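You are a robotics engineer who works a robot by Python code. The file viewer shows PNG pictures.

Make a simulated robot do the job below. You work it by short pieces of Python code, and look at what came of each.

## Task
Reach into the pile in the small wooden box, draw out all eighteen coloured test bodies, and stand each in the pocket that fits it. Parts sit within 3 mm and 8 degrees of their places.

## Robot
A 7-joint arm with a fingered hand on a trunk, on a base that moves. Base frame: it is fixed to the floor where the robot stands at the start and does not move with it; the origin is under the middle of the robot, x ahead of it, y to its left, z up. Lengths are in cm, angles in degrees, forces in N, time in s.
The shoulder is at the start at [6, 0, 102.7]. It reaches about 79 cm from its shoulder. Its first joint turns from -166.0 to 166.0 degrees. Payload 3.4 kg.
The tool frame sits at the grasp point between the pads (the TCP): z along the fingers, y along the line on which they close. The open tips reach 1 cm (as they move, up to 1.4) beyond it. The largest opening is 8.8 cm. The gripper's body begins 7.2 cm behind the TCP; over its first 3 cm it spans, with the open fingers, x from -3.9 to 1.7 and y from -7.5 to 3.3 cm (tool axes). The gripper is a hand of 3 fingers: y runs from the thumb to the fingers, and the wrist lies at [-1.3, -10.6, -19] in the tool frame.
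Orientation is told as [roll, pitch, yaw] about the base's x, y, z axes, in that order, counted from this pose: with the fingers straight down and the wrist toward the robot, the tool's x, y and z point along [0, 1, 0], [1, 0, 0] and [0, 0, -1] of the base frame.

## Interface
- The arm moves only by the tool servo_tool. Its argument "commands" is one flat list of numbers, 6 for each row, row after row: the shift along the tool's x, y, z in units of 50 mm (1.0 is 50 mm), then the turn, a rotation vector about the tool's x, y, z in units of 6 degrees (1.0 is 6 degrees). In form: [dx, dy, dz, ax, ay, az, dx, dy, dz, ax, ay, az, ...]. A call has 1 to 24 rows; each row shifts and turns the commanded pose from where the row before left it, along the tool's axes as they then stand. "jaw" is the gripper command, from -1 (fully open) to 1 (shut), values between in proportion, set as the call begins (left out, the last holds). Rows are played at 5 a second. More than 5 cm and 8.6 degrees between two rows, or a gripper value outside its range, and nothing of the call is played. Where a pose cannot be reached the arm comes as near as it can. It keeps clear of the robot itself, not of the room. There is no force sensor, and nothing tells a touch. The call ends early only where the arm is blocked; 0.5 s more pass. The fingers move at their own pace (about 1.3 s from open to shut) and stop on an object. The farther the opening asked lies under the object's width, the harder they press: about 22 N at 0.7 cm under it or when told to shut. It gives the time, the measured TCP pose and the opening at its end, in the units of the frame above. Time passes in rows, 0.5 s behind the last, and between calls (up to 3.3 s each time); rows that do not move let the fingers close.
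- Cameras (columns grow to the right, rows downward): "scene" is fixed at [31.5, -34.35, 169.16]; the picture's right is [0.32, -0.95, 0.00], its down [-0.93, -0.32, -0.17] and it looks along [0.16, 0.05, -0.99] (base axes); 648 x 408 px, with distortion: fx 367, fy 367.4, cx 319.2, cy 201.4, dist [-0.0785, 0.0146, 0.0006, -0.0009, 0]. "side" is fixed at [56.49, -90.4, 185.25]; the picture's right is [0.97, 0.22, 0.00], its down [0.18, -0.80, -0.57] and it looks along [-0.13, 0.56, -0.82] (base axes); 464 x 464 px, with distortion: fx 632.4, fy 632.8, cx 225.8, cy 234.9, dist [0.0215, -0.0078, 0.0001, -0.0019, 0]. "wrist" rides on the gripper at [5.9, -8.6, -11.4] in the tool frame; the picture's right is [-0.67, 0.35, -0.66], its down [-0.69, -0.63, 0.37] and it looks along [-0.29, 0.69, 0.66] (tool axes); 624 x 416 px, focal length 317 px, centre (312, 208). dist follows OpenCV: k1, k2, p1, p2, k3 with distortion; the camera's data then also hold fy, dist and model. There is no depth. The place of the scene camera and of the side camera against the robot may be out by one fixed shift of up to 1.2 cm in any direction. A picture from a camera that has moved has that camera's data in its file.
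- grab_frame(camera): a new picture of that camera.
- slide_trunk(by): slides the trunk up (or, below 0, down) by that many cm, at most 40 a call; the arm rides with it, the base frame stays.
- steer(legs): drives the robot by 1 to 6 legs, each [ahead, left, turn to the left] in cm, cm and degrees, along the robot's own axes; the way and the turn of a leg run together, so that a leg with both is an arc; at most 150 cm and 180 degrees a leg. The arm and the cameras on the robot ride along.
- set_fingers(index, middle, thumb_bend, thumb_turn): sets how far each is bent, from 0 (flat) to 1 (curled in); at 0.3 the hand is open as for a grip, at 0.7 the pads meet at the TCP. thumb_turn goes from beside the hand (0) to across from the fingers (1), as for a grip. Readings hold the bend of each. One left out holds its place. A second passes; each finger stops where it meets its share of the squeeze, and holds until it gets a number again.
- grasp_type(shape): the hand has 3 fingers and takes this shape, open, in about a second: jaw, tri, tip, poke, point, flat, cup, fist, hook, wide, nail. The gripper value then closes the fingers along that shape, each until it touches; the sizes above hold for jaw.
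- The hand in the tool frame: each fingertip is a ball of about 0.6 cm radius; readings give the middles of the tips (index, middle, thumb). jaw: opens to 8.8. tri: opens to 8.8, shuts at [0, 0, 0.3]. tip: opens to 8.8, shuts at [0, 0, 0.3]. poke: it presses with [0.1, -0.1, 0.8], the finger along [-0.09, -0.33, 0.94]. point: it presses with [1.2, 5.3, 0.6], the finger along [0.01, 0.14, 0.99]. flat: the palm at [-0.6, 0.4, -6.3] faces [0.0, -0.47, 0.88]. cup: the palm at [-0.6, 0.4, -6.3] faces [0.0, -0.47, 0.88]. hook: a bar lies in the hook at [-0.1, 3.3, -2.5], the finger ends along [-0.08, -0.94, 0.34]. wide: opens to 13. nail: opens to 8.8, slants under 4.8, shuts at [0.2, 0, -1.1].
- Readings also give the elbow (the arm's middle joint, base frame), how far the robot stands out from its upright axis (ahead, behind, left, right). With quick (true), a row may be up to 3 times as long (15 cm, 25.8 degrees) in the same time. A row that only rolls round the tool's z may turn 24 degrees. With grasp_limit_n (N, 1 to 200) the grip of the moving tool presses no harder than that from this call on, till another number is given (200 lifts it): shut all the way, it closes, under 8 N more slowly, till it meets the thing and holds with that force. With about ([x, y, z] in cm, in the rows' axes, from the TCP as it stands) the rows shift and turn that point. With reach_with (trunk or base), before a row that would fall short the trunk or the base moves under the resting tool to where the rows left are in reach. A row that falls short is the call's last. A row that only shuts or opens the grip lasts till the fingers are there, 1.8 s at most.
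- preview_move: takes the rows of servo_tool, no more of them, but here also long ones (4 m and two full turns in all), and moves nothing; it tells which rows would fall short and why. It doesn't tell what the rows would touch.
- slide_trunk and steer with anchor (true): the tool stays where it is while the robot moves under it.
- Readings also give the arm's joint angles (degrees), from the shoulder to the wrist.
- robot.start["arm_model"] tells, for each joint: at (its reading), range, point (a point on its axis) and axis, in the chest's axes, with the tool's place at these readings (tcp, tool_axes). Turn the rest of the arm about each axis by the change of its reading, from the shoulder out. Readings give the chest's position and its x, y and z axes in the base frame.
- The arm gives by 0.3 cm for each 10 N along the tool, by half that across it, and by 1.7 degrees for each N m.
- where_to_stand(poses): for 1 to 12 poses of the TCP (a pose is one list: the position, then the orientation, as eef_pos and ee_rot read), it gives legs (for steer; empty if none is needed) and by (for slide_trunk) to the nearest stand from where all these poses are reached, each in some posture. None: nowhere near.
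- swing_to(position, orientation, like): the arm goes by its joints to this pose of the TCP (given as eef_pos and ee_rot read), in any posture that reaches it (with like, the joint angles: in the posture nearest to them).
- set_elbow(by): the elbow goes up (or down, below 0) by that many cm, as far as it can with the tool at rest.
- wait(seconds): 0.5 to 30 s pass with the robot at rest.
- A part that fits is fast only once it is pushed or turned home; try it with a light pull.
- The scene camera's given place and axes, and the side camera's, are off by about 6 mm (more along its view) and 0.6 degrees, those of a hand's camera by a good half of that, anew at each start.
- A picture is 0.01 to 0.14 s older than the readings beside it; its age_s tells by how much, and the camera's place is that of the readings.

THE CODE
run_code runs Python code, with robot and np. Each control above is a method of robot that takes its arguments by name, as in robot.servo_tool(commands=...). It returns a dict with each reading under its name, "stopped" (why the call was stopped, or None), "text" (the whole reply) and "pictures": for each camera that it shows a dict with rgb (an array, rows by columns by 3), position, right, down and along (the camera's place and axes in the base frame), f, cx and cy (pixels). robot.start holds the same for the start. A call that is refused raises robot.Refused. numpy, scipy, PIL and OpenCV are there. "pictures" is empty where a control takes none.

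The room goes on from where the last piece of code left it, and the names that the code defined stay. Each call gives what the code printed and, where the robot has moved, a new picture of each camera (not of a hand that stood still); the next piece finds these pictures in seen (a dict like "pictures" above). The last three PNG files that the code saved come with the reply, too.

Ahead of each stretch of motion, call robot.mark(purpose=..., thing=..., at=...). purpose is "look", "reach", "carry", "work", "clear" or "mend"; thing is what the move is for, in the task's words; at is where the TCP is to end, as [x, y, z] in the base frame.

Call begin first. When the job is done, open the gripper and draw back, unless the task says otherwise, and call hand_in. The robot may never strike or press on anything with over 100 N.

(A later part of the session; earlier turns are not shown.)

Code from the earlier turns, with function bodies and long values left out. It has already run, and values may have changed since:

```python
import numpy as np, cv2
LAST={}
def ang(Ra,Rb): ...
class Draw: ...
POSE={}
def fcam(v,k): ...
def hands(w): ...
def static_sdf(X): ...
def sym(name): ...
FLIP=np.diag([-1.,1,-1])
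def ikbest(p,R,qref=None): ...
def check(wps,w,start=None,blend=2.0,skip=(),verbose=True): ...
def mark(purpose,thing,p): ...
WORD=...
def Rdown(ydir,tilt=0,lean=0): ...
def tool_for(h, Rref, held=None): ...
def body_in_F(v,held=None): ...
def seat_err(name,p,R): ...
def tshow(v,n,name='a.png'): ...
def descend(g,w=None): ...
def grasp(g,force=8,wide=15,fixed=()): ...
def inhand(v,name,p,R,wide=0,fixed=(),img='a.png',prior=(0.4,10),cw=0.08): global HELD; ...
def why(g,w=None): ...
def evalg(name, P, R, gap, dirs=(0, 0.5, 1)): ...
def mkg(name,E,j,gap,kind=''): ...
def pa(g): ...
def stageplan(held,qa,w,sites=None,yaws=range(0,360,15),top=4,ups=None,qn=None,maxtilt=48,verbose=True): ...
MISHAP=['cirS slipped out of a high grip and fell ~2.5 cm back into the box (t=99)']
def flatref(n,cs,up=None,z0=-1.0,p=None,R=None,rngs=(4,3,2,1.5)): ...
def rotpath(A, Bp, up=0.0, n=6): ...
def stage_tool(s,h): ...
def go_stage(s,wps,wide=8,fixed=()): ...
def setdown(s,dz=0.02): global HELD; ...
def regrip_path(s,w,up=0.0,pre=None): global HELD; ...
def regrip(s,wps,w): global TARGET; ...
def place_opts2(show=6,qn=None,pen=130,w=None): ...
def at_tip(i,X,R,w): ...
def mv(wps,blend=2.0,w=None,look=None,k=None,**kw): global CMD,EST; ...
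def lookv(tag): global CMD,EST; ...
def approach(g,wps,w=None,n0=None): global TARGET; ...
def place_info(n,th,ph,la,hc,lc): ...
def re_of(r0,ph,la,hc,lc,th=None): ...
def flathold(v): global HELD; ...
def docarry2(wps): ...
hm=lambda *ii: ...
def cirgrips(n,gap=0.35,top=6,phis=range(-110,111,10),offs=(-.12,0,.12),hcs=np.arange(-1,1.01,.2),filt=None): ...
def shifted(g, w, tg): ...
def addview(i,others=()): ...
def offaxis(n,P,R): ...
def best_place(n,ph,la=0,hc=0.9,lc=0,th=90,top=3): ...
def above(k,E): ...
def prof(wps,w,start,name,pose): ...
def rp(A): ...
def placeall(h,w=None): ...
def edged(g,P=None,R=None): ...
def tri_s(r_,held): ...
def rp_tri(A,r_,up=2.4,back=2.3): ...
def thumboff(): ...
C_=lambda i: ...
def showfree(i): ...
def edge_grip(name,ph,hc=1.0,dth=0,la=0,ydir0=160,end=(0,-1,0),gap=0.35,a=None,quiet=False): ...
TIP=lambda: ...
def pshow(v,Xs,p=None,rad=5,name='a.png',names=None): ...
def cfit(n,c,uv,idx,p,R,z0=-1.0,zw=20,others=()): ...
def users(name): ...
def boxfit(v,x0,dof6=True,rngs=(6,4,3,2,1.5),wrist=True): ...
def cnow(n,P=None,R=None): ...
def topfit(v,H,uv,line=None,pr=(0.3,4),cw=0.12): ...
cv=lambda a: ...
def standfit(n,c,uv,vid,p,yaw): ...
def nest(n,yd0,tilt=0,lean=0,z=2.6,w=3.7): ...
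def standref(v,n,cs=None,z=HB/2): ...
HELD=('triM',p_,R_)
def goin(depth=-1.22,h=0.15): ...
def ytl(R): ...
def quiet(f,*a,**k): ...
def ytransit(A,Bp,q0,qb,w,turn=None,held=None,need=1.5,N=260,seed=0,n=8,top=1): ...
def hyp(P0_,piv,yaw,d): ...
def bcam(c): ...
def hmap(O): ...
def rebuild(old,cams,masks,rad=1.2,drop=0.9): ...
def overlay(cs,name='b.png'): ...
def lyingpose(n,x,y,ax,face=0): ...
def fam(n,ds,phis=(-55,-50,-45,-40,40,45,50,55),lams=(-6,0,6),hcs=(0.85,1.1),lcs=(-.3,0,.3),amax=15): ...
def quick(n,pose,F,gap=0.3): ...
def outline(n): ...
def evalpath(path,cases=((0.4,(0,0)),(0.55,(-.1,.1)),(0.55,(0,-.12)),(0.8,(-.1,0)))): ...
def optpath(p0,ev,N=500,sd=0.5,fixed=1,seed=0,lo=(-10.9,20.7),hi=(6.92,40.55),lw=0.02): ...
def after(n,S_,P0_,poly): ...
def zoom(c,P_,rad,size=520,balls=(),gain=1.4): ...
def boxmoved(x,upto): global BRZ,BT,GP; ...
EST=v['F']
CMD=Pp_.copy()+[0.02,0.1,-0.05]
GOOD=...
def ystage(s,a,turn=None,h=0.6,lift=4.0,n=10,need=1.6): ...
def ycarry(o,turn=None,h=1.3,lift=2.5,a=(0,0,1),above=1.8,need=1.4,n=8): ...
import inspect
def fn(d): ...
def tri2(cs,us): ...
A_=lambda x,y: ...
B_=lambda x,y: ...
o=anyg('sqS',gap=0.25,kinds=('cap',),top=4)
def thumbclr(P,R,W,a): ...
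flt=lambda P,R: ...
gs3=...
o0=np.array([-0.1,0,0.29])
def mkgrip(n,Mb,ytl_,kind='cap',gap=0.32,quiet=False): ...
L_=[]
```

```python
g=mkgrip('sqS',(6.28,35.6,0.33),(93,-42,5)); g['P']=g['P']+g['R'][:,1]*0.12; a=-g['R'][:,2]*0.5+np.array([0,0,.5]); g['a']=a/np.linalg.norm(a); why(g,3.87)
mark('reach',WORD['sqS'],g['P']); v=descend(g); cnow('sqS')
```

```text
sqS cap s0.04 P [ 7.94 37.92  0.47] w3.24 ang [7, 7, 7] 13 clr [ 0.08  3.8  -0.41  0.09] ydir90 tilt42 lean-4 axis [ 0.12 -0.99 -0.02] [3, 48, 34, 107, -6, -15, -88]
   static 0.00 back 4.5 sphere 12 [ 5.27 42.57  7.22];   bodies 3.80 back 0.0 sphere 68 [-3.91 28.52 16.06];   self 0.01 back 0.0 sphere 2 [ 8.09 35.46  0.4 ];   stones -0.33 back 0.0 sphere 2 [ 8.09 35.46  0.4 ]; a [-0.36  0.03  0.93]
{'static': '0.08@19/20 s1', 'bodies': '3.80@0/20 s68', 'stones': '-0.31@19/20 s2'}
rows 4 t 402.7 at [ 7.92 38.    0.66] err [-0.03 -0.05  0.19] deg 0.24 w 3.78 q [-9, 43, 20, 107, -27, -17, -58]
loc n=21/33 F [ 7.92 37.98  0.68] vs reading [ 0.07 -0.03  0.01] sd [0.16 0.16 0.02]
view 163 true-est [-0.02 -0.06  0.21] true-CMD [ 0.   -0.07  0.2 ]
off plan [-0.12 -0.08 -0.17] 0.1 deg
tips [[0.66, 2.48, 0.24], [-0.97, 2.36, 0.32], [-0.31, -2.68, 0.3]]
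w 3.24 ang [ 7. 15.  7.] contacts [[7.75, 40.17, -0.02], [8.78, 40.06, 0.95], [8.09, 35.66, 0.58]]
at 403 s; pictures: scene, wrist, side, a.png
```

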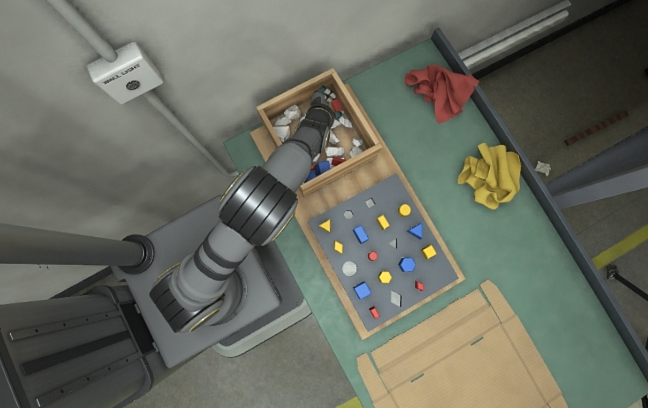

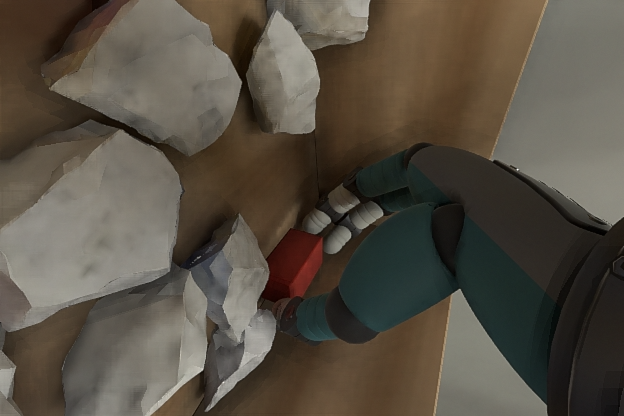

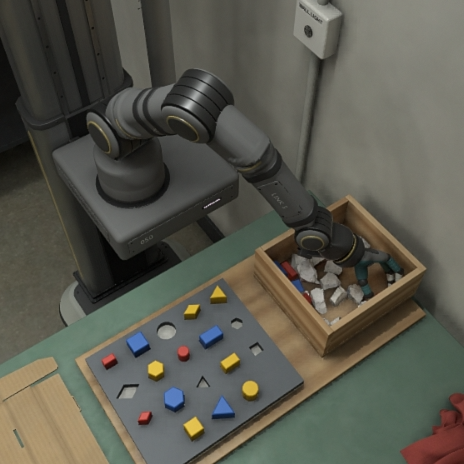

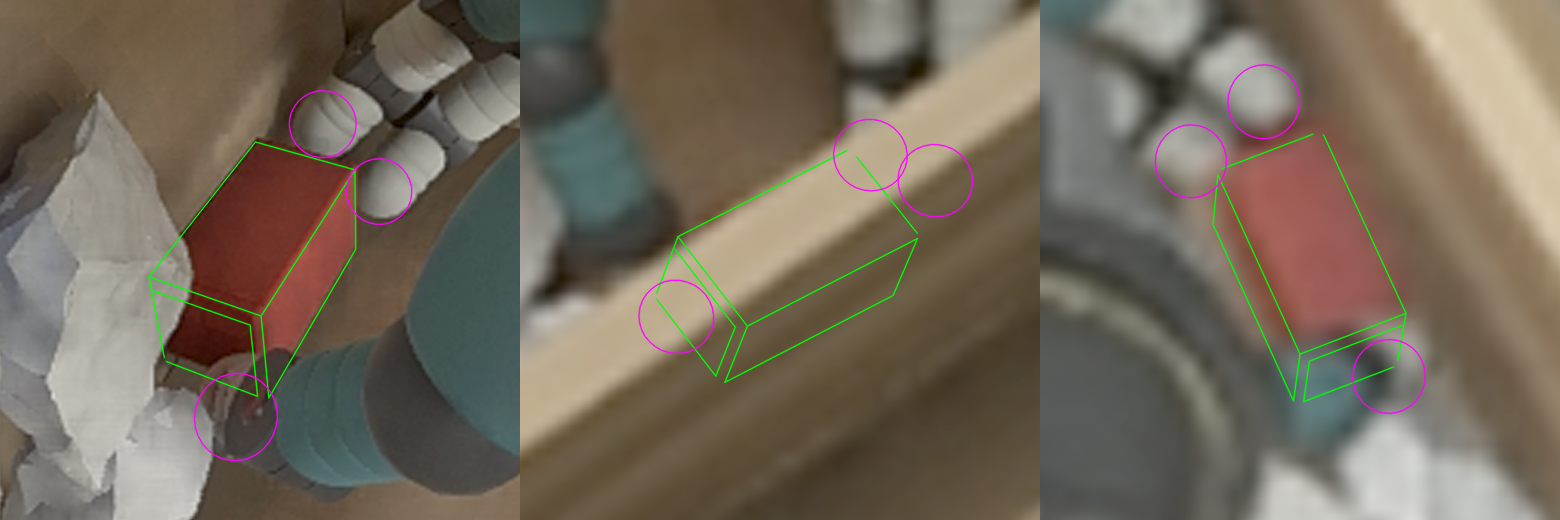

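```python
MISHAP.append('sqS: thumb came to rest lightly (~6 N) on the stone beside it') if isinstance(MISHAP,list) else None
print(tobox(EST[0]+np.array(v['tips'])@EST[1].T).round(2), CMD[0], EST[0])
for dy in (0,0.2,0.4,0.6):
    Hs=hands([3.8])[0]; Xh=g['P']+[0,dy,0]+Hs[:,:3]@g['R'].T; st=static_sdf(Xh)-Hs[:,3]; j=np.argsort(st)[:4]; print(dy,[(int(k),round(st[k],2)) for k in j])
d=Draw(v['cam'],(220,190,390,360),7,1.6); d.save('a.png')
```

```text
[[ 5.69 38.21 -0.1 ]
 [ 6.95 38.15  0.94]
 [ 6.4  33.1   0.83]] 7.91962479246221 [ 7.92 37.98  0.68]
0 [(1, np.float64(0.08)), (12, np.float64(0.16)), (0, np.float64(0.17)), (18, np.float64(0.38))]
0.2 [(12, np.float64(-0.04)), (1, np.float64(0.08)), (0, np.float64(0.17)), (18, np.float64(0.18))]
0.4 [(12, np.float64(-0.24)), (18, np.float64(-0.02)), (1, np.float64(0.08)), (4, np.float64(0.13))]
0.6 [(12, np.float64(-0.44)), (18, np.float64(-0.22)), (4, np.float64(-0.07)), (13, np.float64(-0.05))]
at 403 s; pictures: a.png
```

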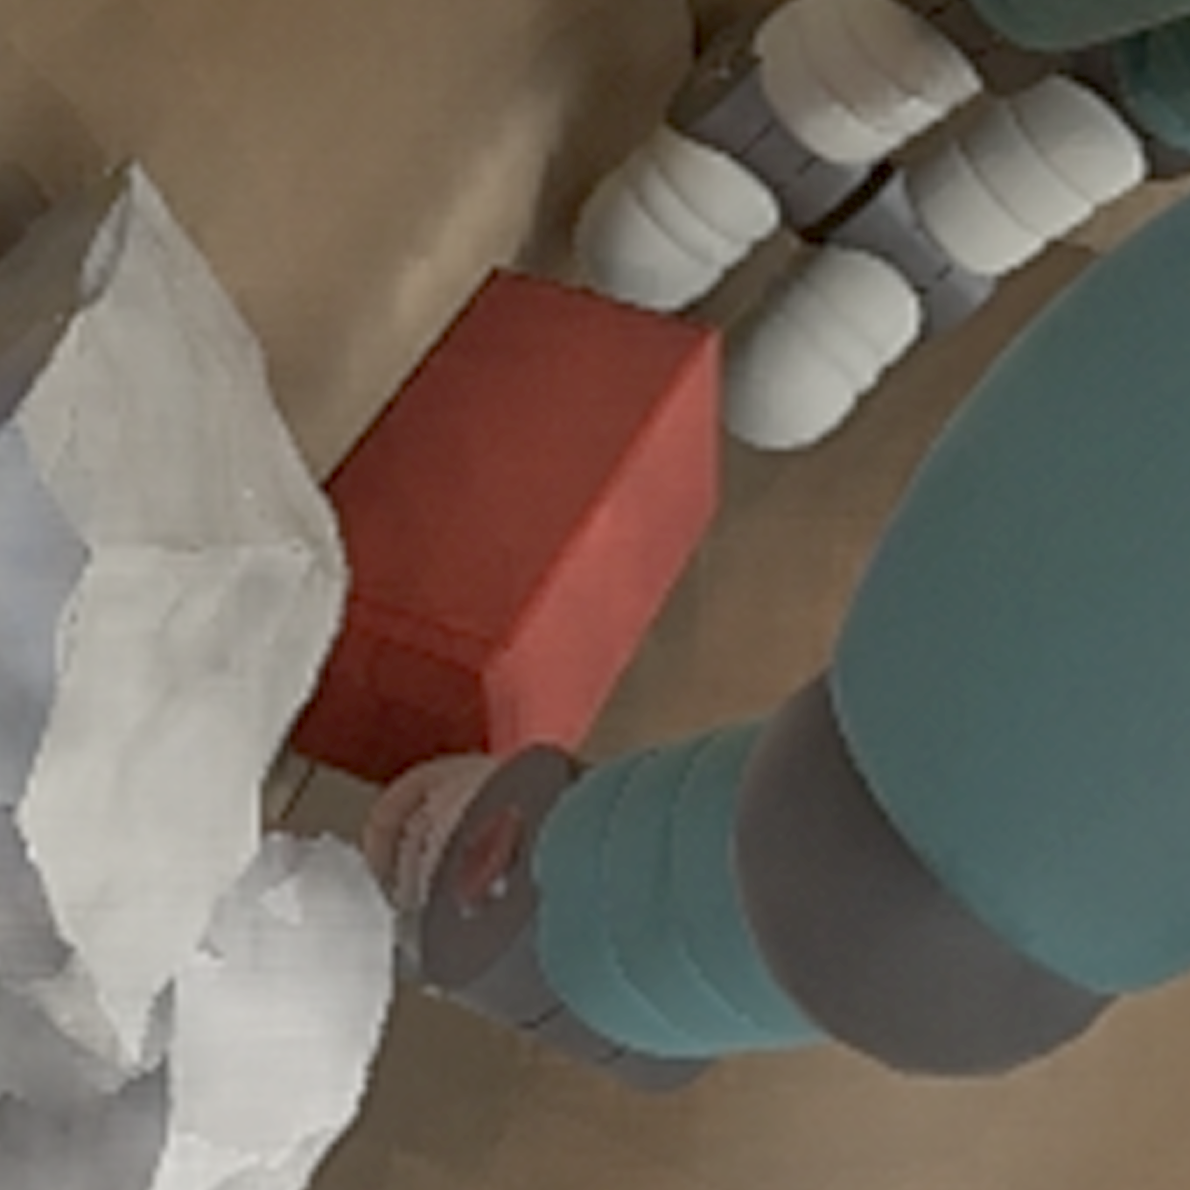

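```python
mark('mend',WORD['sqS'],CMD+[-0.12,0.17,0])
v=mv([(EST[0]+[-0.12,0.17,-0.03],EST[1],0.3)],w=3.42,k=1.0,look='at sqS'); tshow(v,'sqS'); print(tobox(EST[0]+np.array(v['tips'])@EST[1].T).round(2))
```

```text
rows 2 t 403.8 at [ 7.84 38.09  0.59] err [ 0.04 -0.06 -0.06] deg 0.22 w 3.3 q [-10, 43, 20, 107, -26, -17, -58]
loc n=22/22 F [ 7.82 38.11  0.57] vs reading [ 0.02  0.02 -0.01] sd [0.16 0.16 0.02]
view 164 true-est [ 0.02 -0.04 -0.08] true-CMD [ 0.02 -0.11  0.12]
tips [[0.56, 2.28, 0.33], [-0.9, 2.14, 0.3], [-0.21, -2.41, 0.15]]
[[ 5.72 38.14 -0.19]
 [ 6.79 38.05  0.81]
 [ 6.12 33.5   0.75]]
at 404 s; pictures: scene, wrist, side, a.png
```

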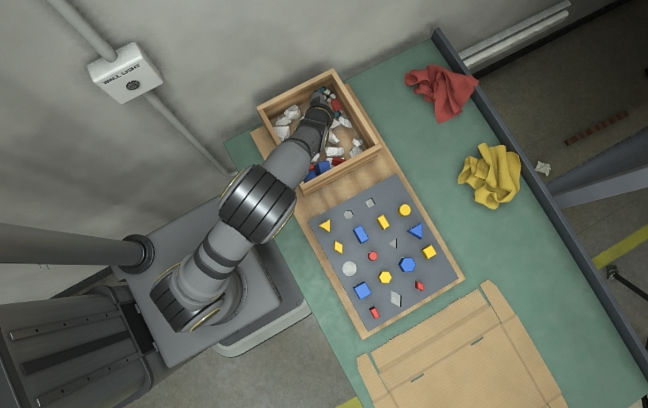

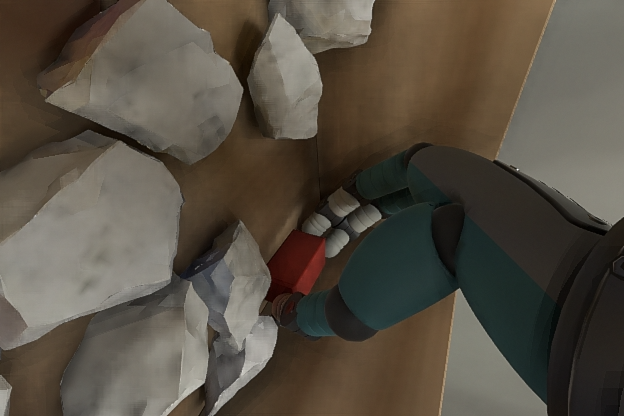

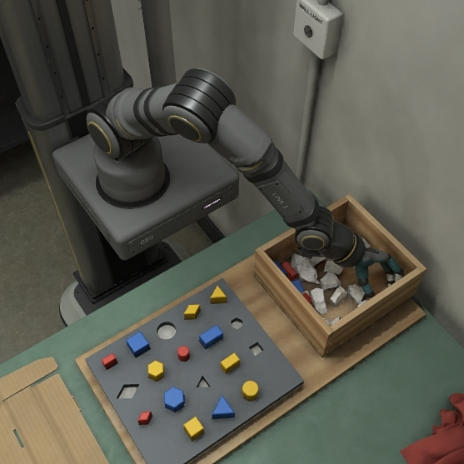

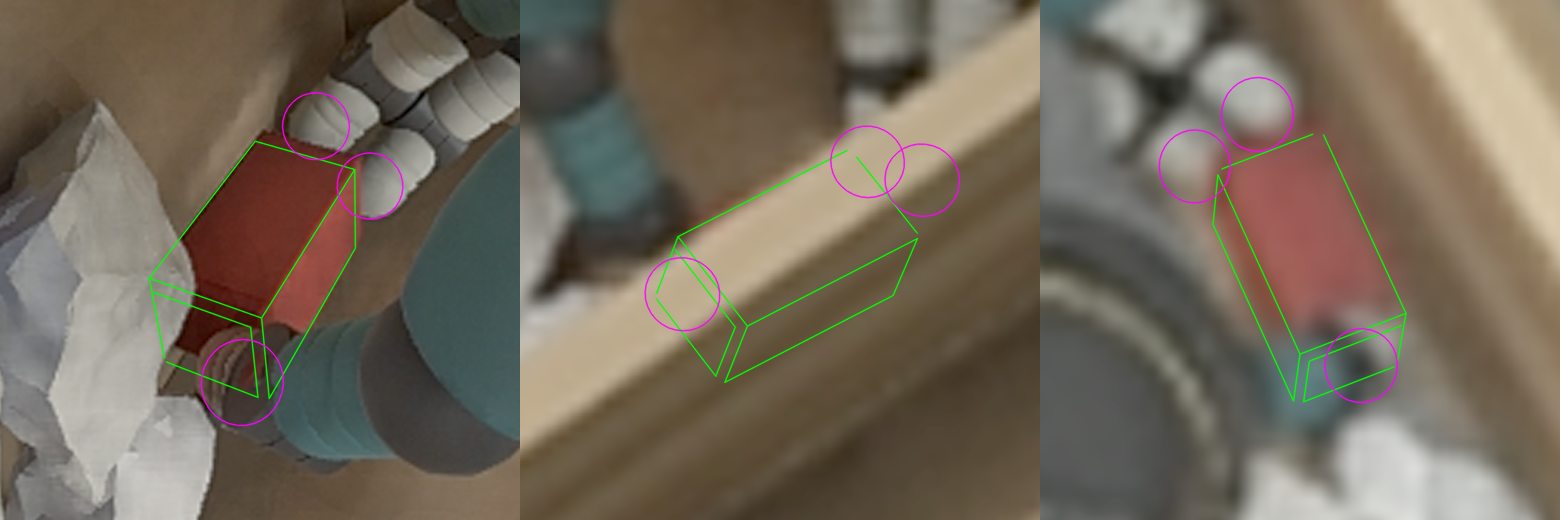

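```python
flatref('sqS',[v['cam'],fcam(v,'scene')]); g['T']=min([POSE['sqS'][1]@F_@S_ for F_ in (np.eye(3),FLIP) for S_ in sym('sqS')],key=lambda A:ang(A,g['T']))
if 'sqS' in GOOD: GOOD.remove('sqS')
mark('reach',WORD['sqS'],EST[0]); v=grasp(g,8,wide=8,fixed=('scene',))
```

```text
sqS [ 8.36 38.15 -0.08] moved [-0.01  0.28  0.01] axis [-0.1 -1.   0. ] [(75, 195), (60, 193)]
grip t 404.6 w 3.12 [[0.5, 2.21, 0.41], [-1.04, 2.15, 0.31], [-0.19, -2.32, 0.14]] [0.55, 0.57, 0.56, 1.0]
loc n=20/21 F [ 7.81 38.1   0.53] vs reading [ 0.04 -0.01 -0.01] sd [0.16 0.16 0.02]
view 165 true-est [-0.01 -0.01 -0.03] true-CMD [ 0.01 -0.12  0.09]
inhand [-0.02  0.1   0.85] shift [-0.02  0.01  0.03] rot [ 0.19 -0.7  -0.36] [(116, 195), (61, 193)] gaps [-0.06  0.08  0.01]
tips in body [[-0.96, -0.06, -2.31], [0.07, 0.87, -2.45], [-0.22, 0.59, 2.38]] axis in tool [ 0.1  -0.99 -0.02] tips [[0.5, 2.21, 0.41], [-1.04, 2.15, 0.31], [-0.19, -2.32, 0.14]]
at 405 s; pictures: scene, wrist, side, a.png
```

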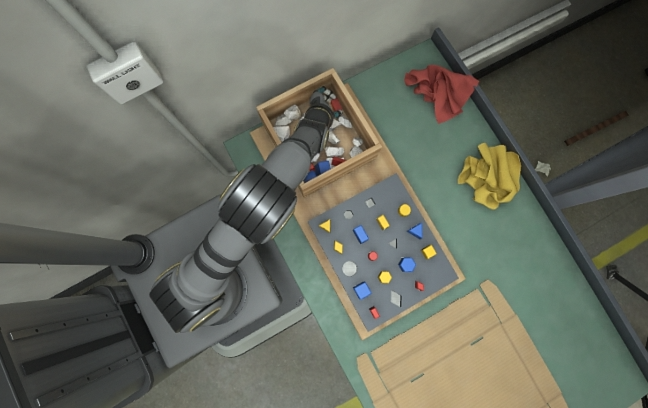

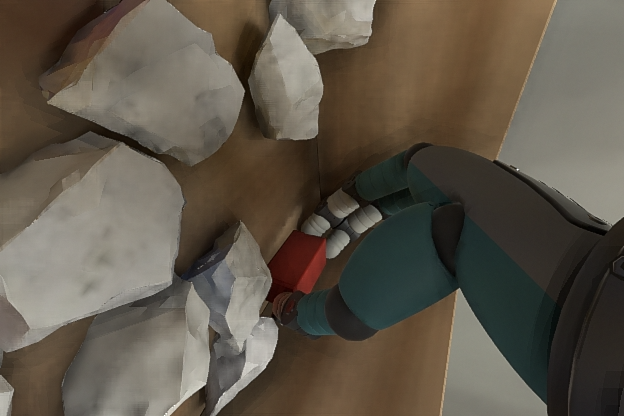

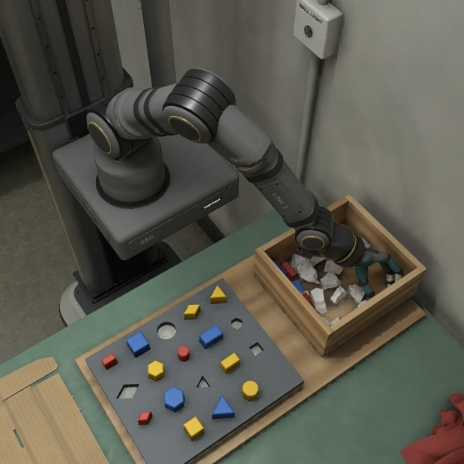

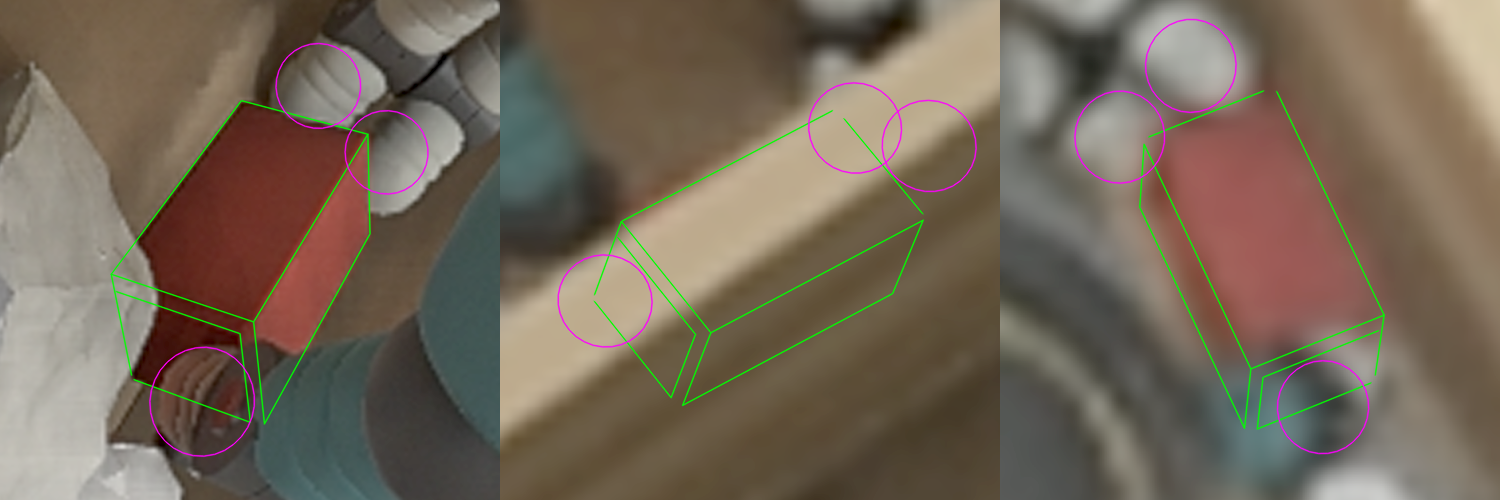

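```python
sp_=stageplan(HELD,np.array(LAST['joint angles']),LAST['width'],sites=[(9.6,11.6),(10.2,12.0),(0.0,12.5),(0,9.0),(6.2,9.3)],qn=np.array([0,35,15,120,30,-35,-70.]),top=6,maxtilt=50)
s=sp_[0]; wps,qe=ystage(s,[-0.3,-0.12,0.95]); print(np.array([p_[0] for p_ in wps]).round(1))
```

```text
491 (9.6, 11.6) yaw 255 up 90 c0.8 tip0.15 ydir 80>-15>90 G [0.0, -45.0, 0.0, 0.7, 0.45] ang [0, 10] tip0.25 c0.8 pc0.6 [14, 34, 3, 118, -75, -36, -23] [22, 41, 3, 115, -65, -40, 85] [20, 31, 1, 130, -80, -50, -36]
492 (10.2, 12.0) yaw 255 up 90 c0.9 tip0.15 ydir 80>-15>90 G [0.0, -45.0, 0.0, 0.7, 0.45] ang [0, 10] tip0.25 c1.0 pc0.6 [13, 35, 3, 117, -75, -35, -22] [21, 41, 3, 114, -65, -39, 86] [20, 31, 1, 130, -80, -50, -36]
505 (0.0, 12.5) yaw 270 up 90 c0.9 tip0.15 ydir 95>-0>90 G [0.0, -45.0, 0.0, 0.7, 0.45] ang [0, 10] tip0.25 c0.4 pc0.6 [20, 26, 1, 133, -88, -47, -32] [27, 35, 1, 126, -82, -51, 81] [20, 31, 1, 130, -80, -50, -36]
520 (9.6, 11.6) yaw 270 up 90 c0.6 tip0.15 ydir 95>-0>90 G [0.0, -45.0, 0.0, 0.7, 0.45] ang [0, 10] tip0.25 c1.0 pc0.6 [20, 38, 5, 110, -99, -44, -15] [26, 46, 6, 103, -91, -45, 98] [20, 31, 1, 130, -80, -50, -36]
520 (10.2, 12.0) yaw 270 up 90 c0.8 tip0.15 ydir 95>-0>90 G [0.0, -45.0, 0.0, 0.7, 0.45] ang [0, 10] tip0.25 c1.0 pc0.6 [19, 39, 5, 109, -99, -44, -14] [26, 47, 6, 102, -91, -45, 99] [20, 31, 1, 130, -80, -50, -36]
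523 (0.0, 12.5) yaw 300 up 90 c0.7 tip0.15 ydir 125>30>90 G [0.0, -45.0, 0.0, 0.7, 0.45] ang [0, 10] tip0.25 c0.8 pc0.6 [12, 37, -11, 114, -117, -67, -28] [19, 47, -7, 102, -111, -68, 92] [20, 31, 1, 130, -80, -50, -36]
ytransit cost 38 [  0.4  -0.4  -2.4  -4.5   7.6 -15.8 -12.    0.1] zmax 12.0 [ 23.  29.  12. 119. -83. -31. -16.]
{'static': '0.26@0/60 s1', 'bodies': '1.64@59/60 s20', 'stones': '0.08@0/60 s2', 'held': [0.2, 0.9, 1.7, 2.2, 3.2, 2.9, 2.6, 1.8, 4.2, 3.7, 1.6, 0.6]}
jsim step 9 travel [36, 44, 17, 43, 58, 45, 43] end [22, 33, 11, 118, -78, -32, -23] margin 13 |q6|min 15 arm clr 2.0 elbow [-22.   5.  43.]
every row is in reach
[[ 7.5 38.   1.7]
 [ 6.6 37.6  4.3]
 [ 6.  35.4  6.3]
 [ 5.4 32.7  8.4]
 [ 5.1 29.8 10.1]
 [ 4.9 26.8 11.4]
 [ 5.1 24.  12. ]
 [ 5.5 21.3 11.8]
 [ 6.1 18.8 10.9]
 [ 6.9 16.4  9.2]
 [ 7.9 14.1  7.1]
 [ 9.  11.6  4.7]
 [ 9.  11.6  2.2]]
at 405 s; pictures: scene, wrist, side
```

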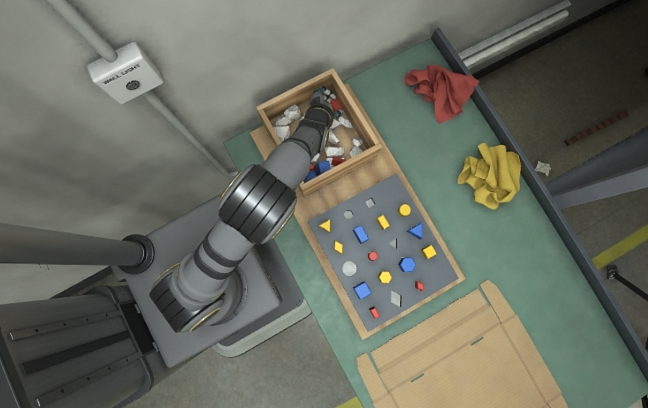

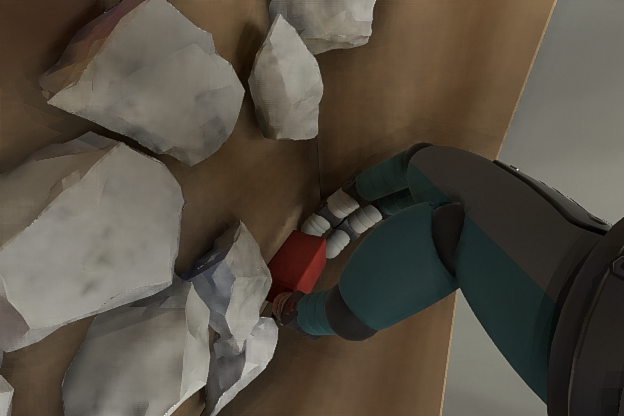

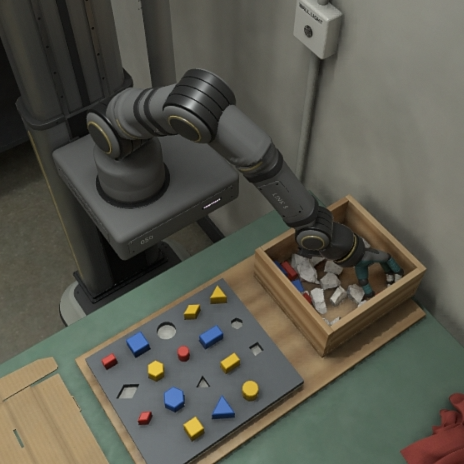

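```python
v=go_stage(s,wps,wide=8,fixed=('side','scene'))
```

```text
rows 12 t 408.2 at [ 9.09 11.77  2.04] err [ 0.07  0.13 -0.11] deg 0.32 w 3.02 q [26, 34, 16, 118, -78, -29, -24]
loc n=133/163 F [ 9.03 11.58  2.14] vs reading [ 0.04 -0.19  0.07] sd [0.02 0.02 0.02]
view 166 true-est [ 0.01 -0.05 -0.01] true-CMD [ 0.02 -0.1   0.02]
inhand [-0.02  0.26  1.08] shift [0.   0.16 0.23] rot [ 1.11  6.05 -4.54] [(132, 193), (55, 193), (82, 189)] gaps [-0.2  -0.17  0.03]
tips in body [[-1.02, 0.18, -2.16], [-0.08, 1.22, -2.09], [-0.54, 0.53, 2.4]] axis in tool [ 0.02 -1.   -0.04] tips [[0.5, 2.21, 0.41], [-0.99, 2.01, 0.26], [-0.21, -2.15, 0.19]]
body at [ 9.78 11.65  1.33] lowest 0.16 up [-0.1   0.99  0.09]
at 408 s; pictures: scene, wrist, side, a.png
```

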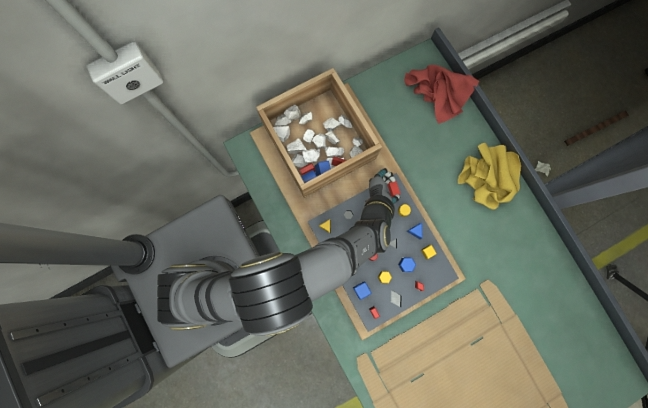

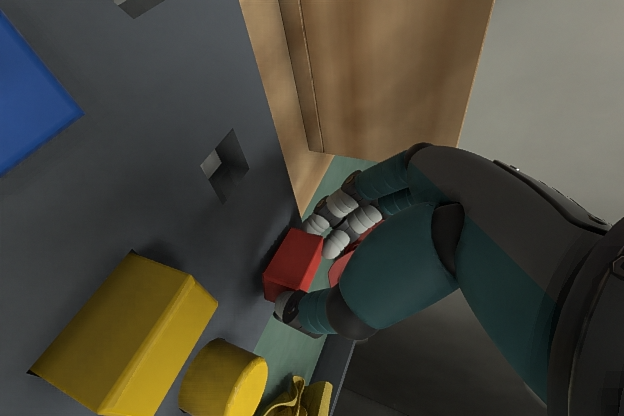

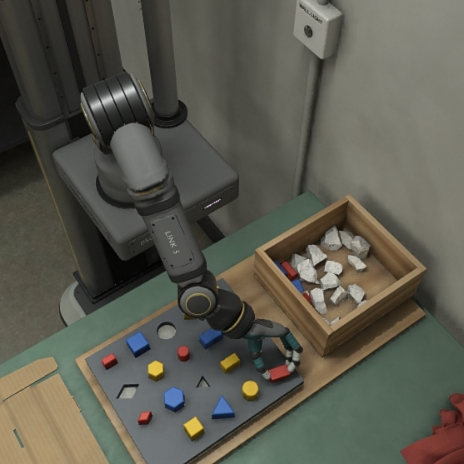

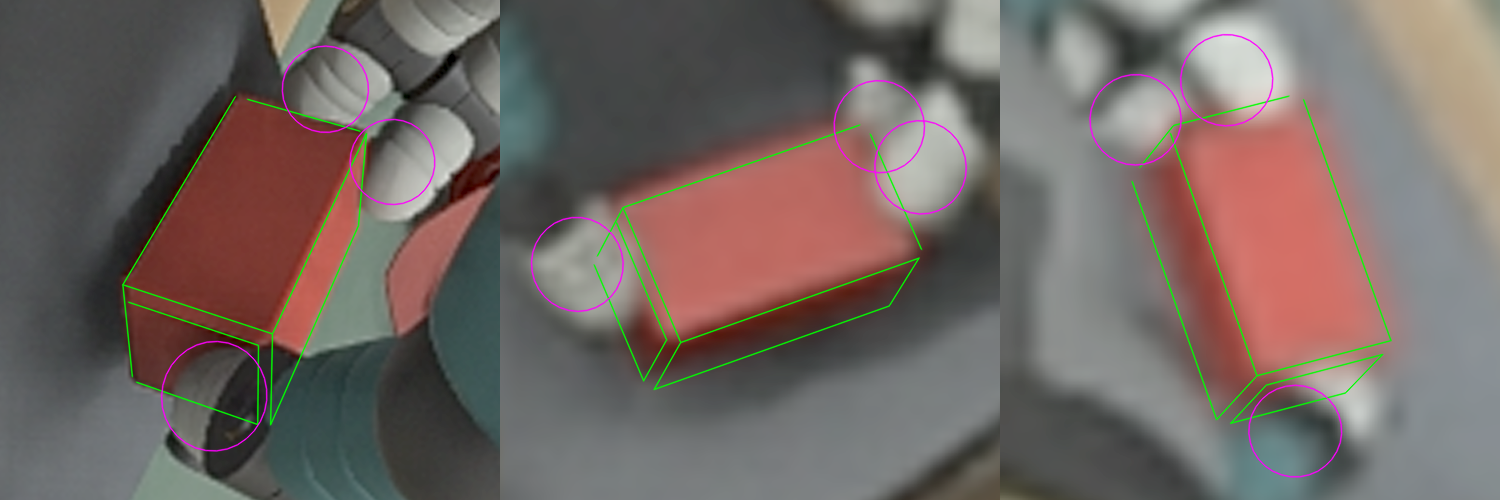

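```python
r_=s['re']; print(stage_tool(s,0.02)[0]-EST[0], ang(stage_tool(s,0.02)[1],EST[1]), r_['w'], r_['P'])
W=4.6
for up_ in (0.9,1.6,2.4):
    wps2,c=regrip_path(s,W,pre=lambda A:rotpath(A,(r_['P']+[0,0,.35],r_['R']),up_),q=np.array(LAST['joint angles']))
```

```text
[-0.28 -0.07 -0.49] 8.232216142044747 1.7694353762895636 [ 9.41 10.79  1.65]
{'static': '0.60@84/85 s1', 'bodies': '0.19@0/85 s0', 'stones': '8.04@0/85 s5'}
jsim step 16 travel [12, 9, 10, 12, 22, 16, 131] end [38, 42, 21, 115, -68, -31, 80] margin 25 |q6|min 29 arm clr 2.0 elbow [-22.  -0.  40.]
{'static': '0.60@84/85 s1', 'bodies': '0.19@0/85 s0', 'stones': '8.06@0/85 s5'}
jsim step 16 travel [12, 11, 11, 12, 22, 16, 131] end [38, 42, 21, 115, -68, -31, 80] margin 25 |q6|min 29 arm clr 2.0 elbow [-22.  -0.  40.]
{'static': '0.60@84/85 s1', 'bodies': '0.19@0/85 s0', 'stones': '8.08@0/85 s5'}
jsim step 16 travel [14, 14, 13, 12, 23, 17, 129] end [40, 43, 23, 115, -69, -30, 79] margin 25 |q6|min 29 arm clr 2.0 elbow [-22.  -1.  40.]
at 408 s; pictures: none, as the robot has not moved
```

```python
W=4.8; mark('carry',WORD['sqS'],stage_tool(s,0.02)[0]); setdown(s,dz=0.05)
wps2=rotpath(EST,(r_['P']+[0,0,.35],r_['R']),0.9); check(wps2,W,blend=0.5)
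v,g=regrip(s,wps2,W); cnow('sqS')
```

```text
{'static': '0.57@14/15 s0', 'bodies': '1.63@4/15 s20', 'stones': '8.15@14/15 s4', 'held': [0.1, 0.1, 0.0]}
rows 2 t 409.2 at [ 8.75 11.71  1.62] err [-0.01  0.2  -0.07] deg 0.82 w 3.0 q [28, 37, 16, 122, -62, -38, -42]
{'static': '0.60@84/85 s1', 'bodies': '0.47@9/85 s0', 'stones': '7.84@0/85 s5'}
rows 17 t 414.4 at [ 9.45 10.72  1.93] err [ 0.03 -0.06 -0.07] deg 0.41 w 4.85 q [51, 47, 36, 115, -68, -22, 71]
loc n=17/17 F [ 9.45 10.84  2.01] vs reading [-0.05  0.16  0.08] sd [0.02 0.02 0.03]
view 167 true-est [0.03 0.05 0.  ] true-CMD [ 0.03  0.12 -0.02]
sqS [ 9.4  11.64  0.92] moved [-0.2   0.04 -0.  ] axis [-0.25 -0.97  0.  ] [(116, 189), (96, 189), (51, 189)]
G [  0.   -45.     0.     0.7    0.45] w1.77 ang [0. 0. 0.] axial [0.27 1.28 0.59] margin +x-x+z-z [0.4 0.8 0.8 0.4] clr [ 0.24  1.01 11.42] dz0.00 tips z [1.81 0.82 1.45]
off plan [ 0.3   0.21 -0.21] 0.6 deg
tips [[0.52, 3.03, 0.42], [-0.96, 3.01, 0.26], [-0.04, -3.02, 0.26]]
w 1.73 ang [32.  1.  1.] contacts [[10.72, 11.08, 2.16], [10.55, 10.08, 1.18], [7.82, 11.53, 1.81]]
at 414 s; pictures: scene, wrist, side, a.png
```

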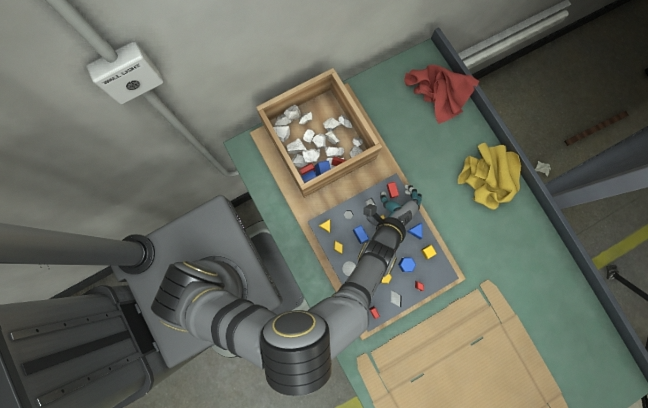

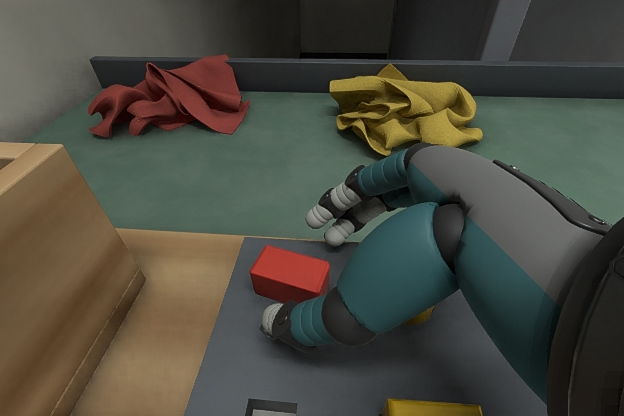

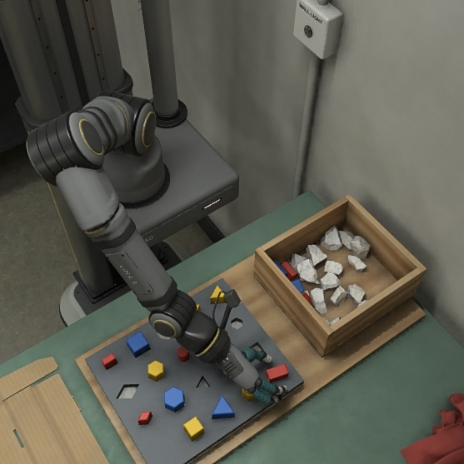

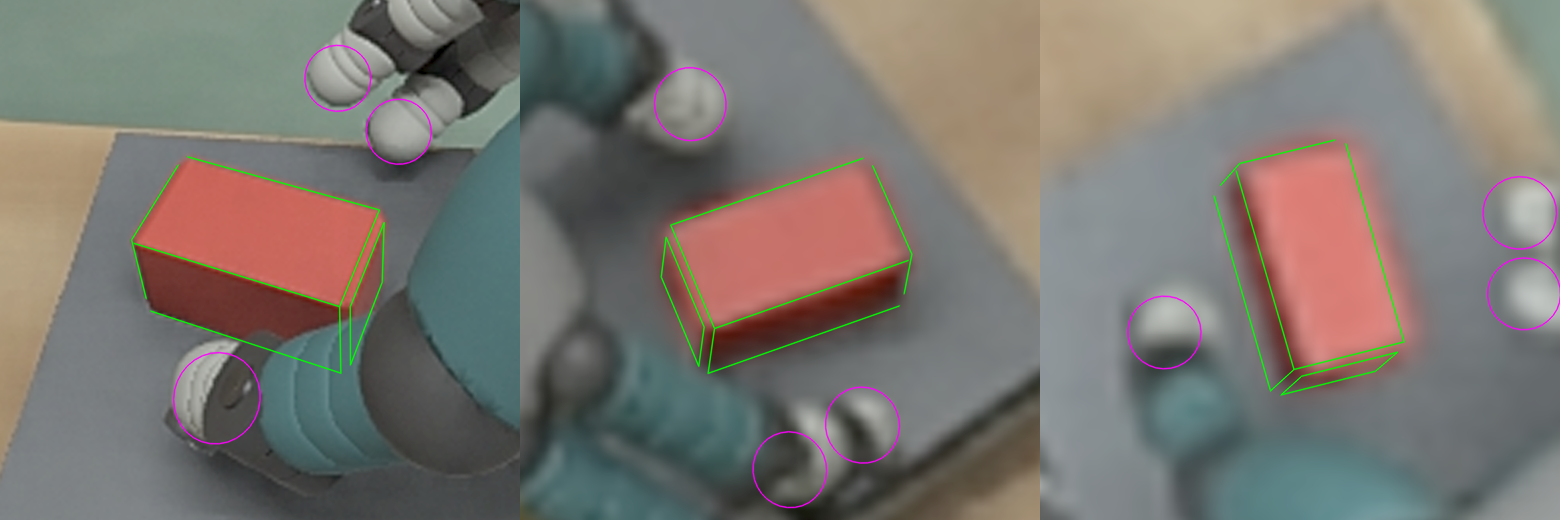

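```python
Pt=g['P']+[0,0,-0.1]; cnow('sqS',Pt,g['R']); mark('reach',WORD['sqS'],Pt)
v=mv([(Pt,g['R'],0.5)],w=2.7,look='at sqS'); cnow('sqS'); print(g['R'].T@(EST[0]-Pt))
v=grasp(g,10,wide=0,fixed=('side','scene'))
```

```text
w 1.77 ang [0. 0. 0.] contacts [[10.79, 11.01, 1.71], [10.54, 10.03, 0.72], [7.79, 11.45, 1.35]]
rows 2 t 415.5 at [ 9.22 10.73  1.59] err [-0.   -0.1   0.04] deg 0.30 w 2.75 q [52, 48, 35, 115, -68, -23, 71]
loc n=34/34 F [ 9.26 10.83  1.63] vs reading [0.05 0.13 0.01] sd [0.01 0.02 0.03]
view 168 true-est [ 0.04 -0.    0.08] true-CMD [0.06 0.09 0.07]
w 1.77 ang [0. 0. 0.] contacts [[10.8, 11.01, 1.79], [10.54, 10.03, 0.81], [7.8, 11.46, 1.43]]
[ 0.07  0.04 -0.05]
grip t 416.3 w 2.11 [[0.53, 1.29, 0.38], [-0.89, 1.48, 0.13], [-0.02, -1.29, 0.17]] [0.64, 0.62, 0.61, 1.0]
loc n=33/33 F [ 9.24 10.84  1.58] vs reading [0.05 0.11 0.01] sd [0.01 0.02 0.03]
view 169 true-est [-0.02  0.01 -0.06] true-CMD [0.04 0.1  0.01]
inhand [0.1  0.11 1.02] shift [-0.01  0.15 -0.03] rot [ 3.72  0.75 -4.91] [(96, 189), (55, 189), (42, 189)] gaps [ 0.01 -0.02 -0.1 ]
tips in body [[1.52, 0.77, 0.38], [1.49, -0.19, 1.4], [-1.41, 0.52, 0.48]] axis in tool [-0.71  0.11 -0.69] tips [[0.53, 1.29, 0.38], [-0.89, 1.48, 0.13], [-0.02, -1.29, 0.17]]
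at 416 s; pictures: scene, wrist, side, a.png
```

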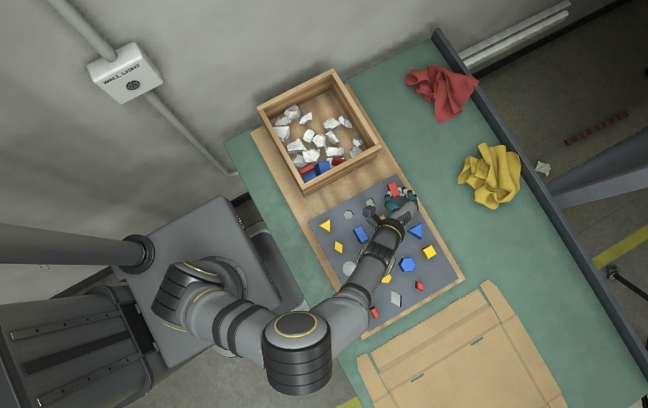

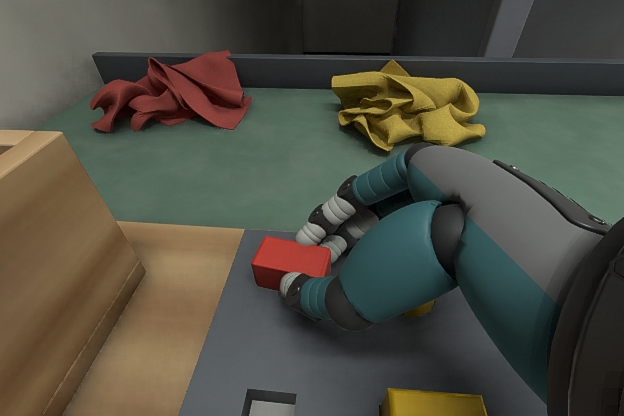

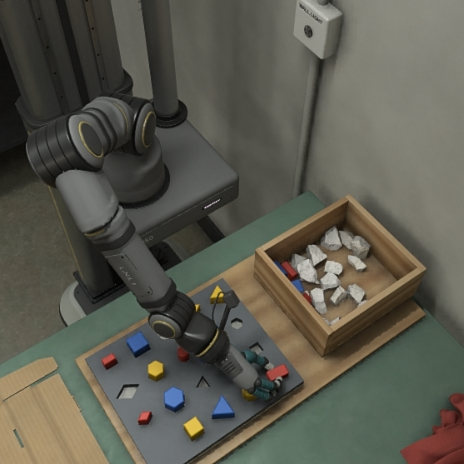

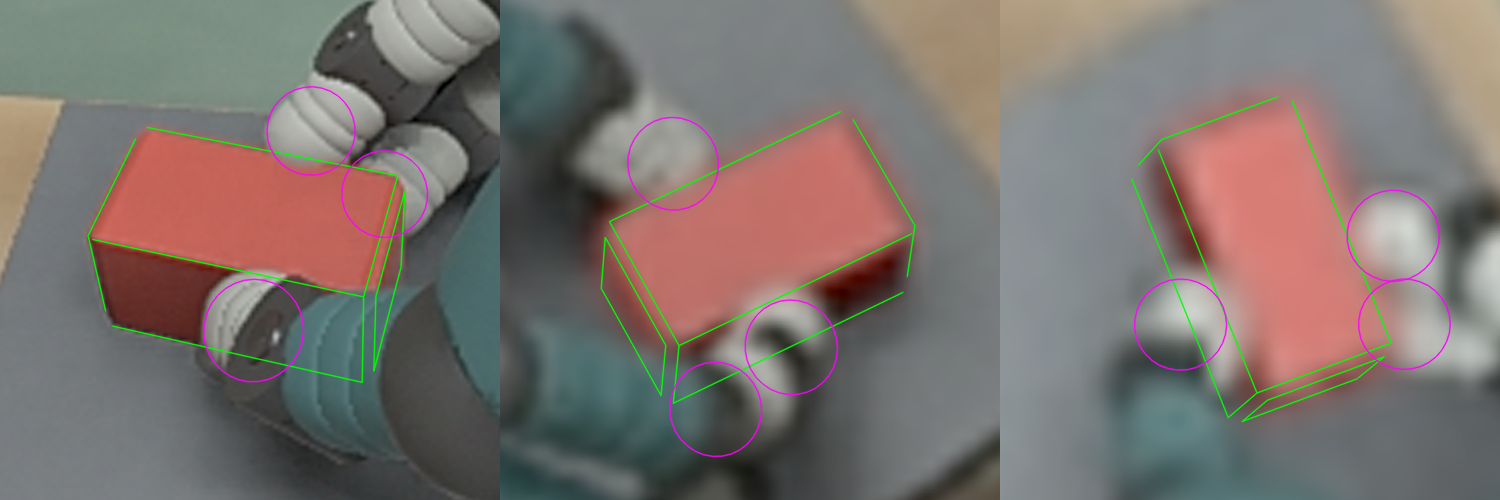

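```python
po=place_opts2(qn=np.array([0,35,15,120,30,-35,-70.])); o=po[0]; wps=ycarry(o,lift=2.0); print(np.array([p_[0] for p_ in wps]).round(1))
```

```text
k 1 cost 226 clr 0.77 (far 3.0 bodies 0.8) ydir 89 tilt 46 turn 125 [23, 34, 0, 128, -81, -56, -34]
k 2 cost 583 clr 1.02 (far 3.0 bodies 1.2) ydir 179 tilt 46 turn 175 [19, 77, 14, 42, -163, -115, -22]
depth -1.22
ytransit cost 32 [  0.1   0.1  -1.1  -1.   -0.7 -11.8 -29.3   0.7] zmax 5.9 [ 26.  25.   4. 130. -86. -54. -26.]
{'static': '0.34@0/100 s1', 'bodies': '1.01@0/100 s18', 'stones': '9.63@99/100 s4', 'held': [0.8, 1.9, 1.7, 1.6, 1.5, 1.5, 1.5, 1.6, 1.7, 1.9, 2.0, 2.2, 2.4, 2.6, 2.8, 2.9, 3.0, 3.1, 2.3, 1.3]}
jsim step 14 travel [30, 27, 30, 24, 86, 40, 106] end [36, 30, 14, 129, -87, -50, -30] margin 14 |q6|min 22 arm clr 2.0 elbow [-25.   2.  44.]
every row is in reach
rows 20
[[ 9.2 10.8  2.6]
 [ 9.2 10.8  3.6]
 [ 8.2 10.5  3.8]
 [ 7.  10.3  4.1]
 [ 6.  10.1  4.5]
 [ 5.  10.1  5. ]
 [ 4.2 10.3  5.4]
 [ 3.5 10.6  5.8]
 [ 3.  11.   5.9]
 [ 2.5 11.5  5.7]
 [ 2.5 11.5  3.9]]
at 416 s; pictures: scene, wrist, side
```

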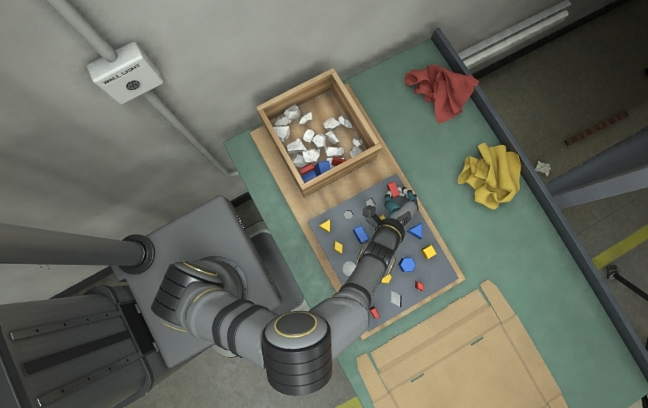

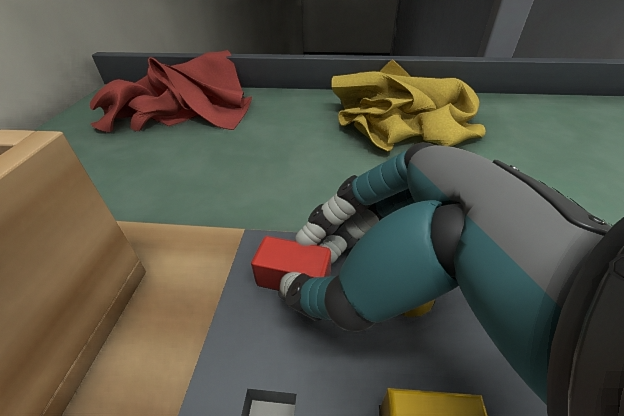

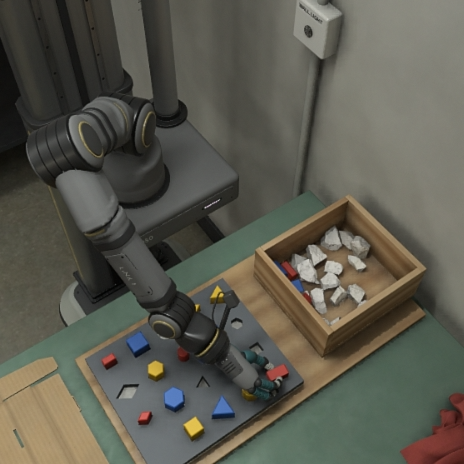

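```python
mark('carry',WORD['sqS'],tool_for(-1.22,o['R'])[0]); v=mv(wps,look='hover sqS'); inhand(v,*HELD,wide=8,fixed=('side','scene'),cw=0.15,prior=(0.2,6)); seat_err('sqS',*body_in_F(v)); print(LAST['fingertips'])
```

```text
rows 20 t 421.0 at [ 2.32 11.56  4.1 ] err [-0.13  0.1   0.24] deg 0.27 w 1.8 q [31, 29, 9, 130, -85, -52, -30]
loc n=136/153 F [ 2.27 11.39  4.03] vs reading [-0.02 -0.1  -0.07] sd [0.03 0.02 0.02]
view 170 true-est [-0.19 -0.06  0.16] true-CMD [-0.17 -0.02  0.17]
inhand [0.13 0.07 1.07] shift [ 0.03 -0.03  0.05] rot [-2.56  0.23  0.9 ] [(102, 189), (115, 197), (54, 197)] gaps [ 0.08  0.04 -0.1 ]
sqS foot off [-0.18 -0.02] foot z 1.40 tilt 2.3 yaw 1.2
[[0.53, 1.29, 0.38], [-0.82, 1.46, 0.35], [0.03, -1.35, 0.24]]
at 421 s; pictures: scene, wrist, side, a.png
```

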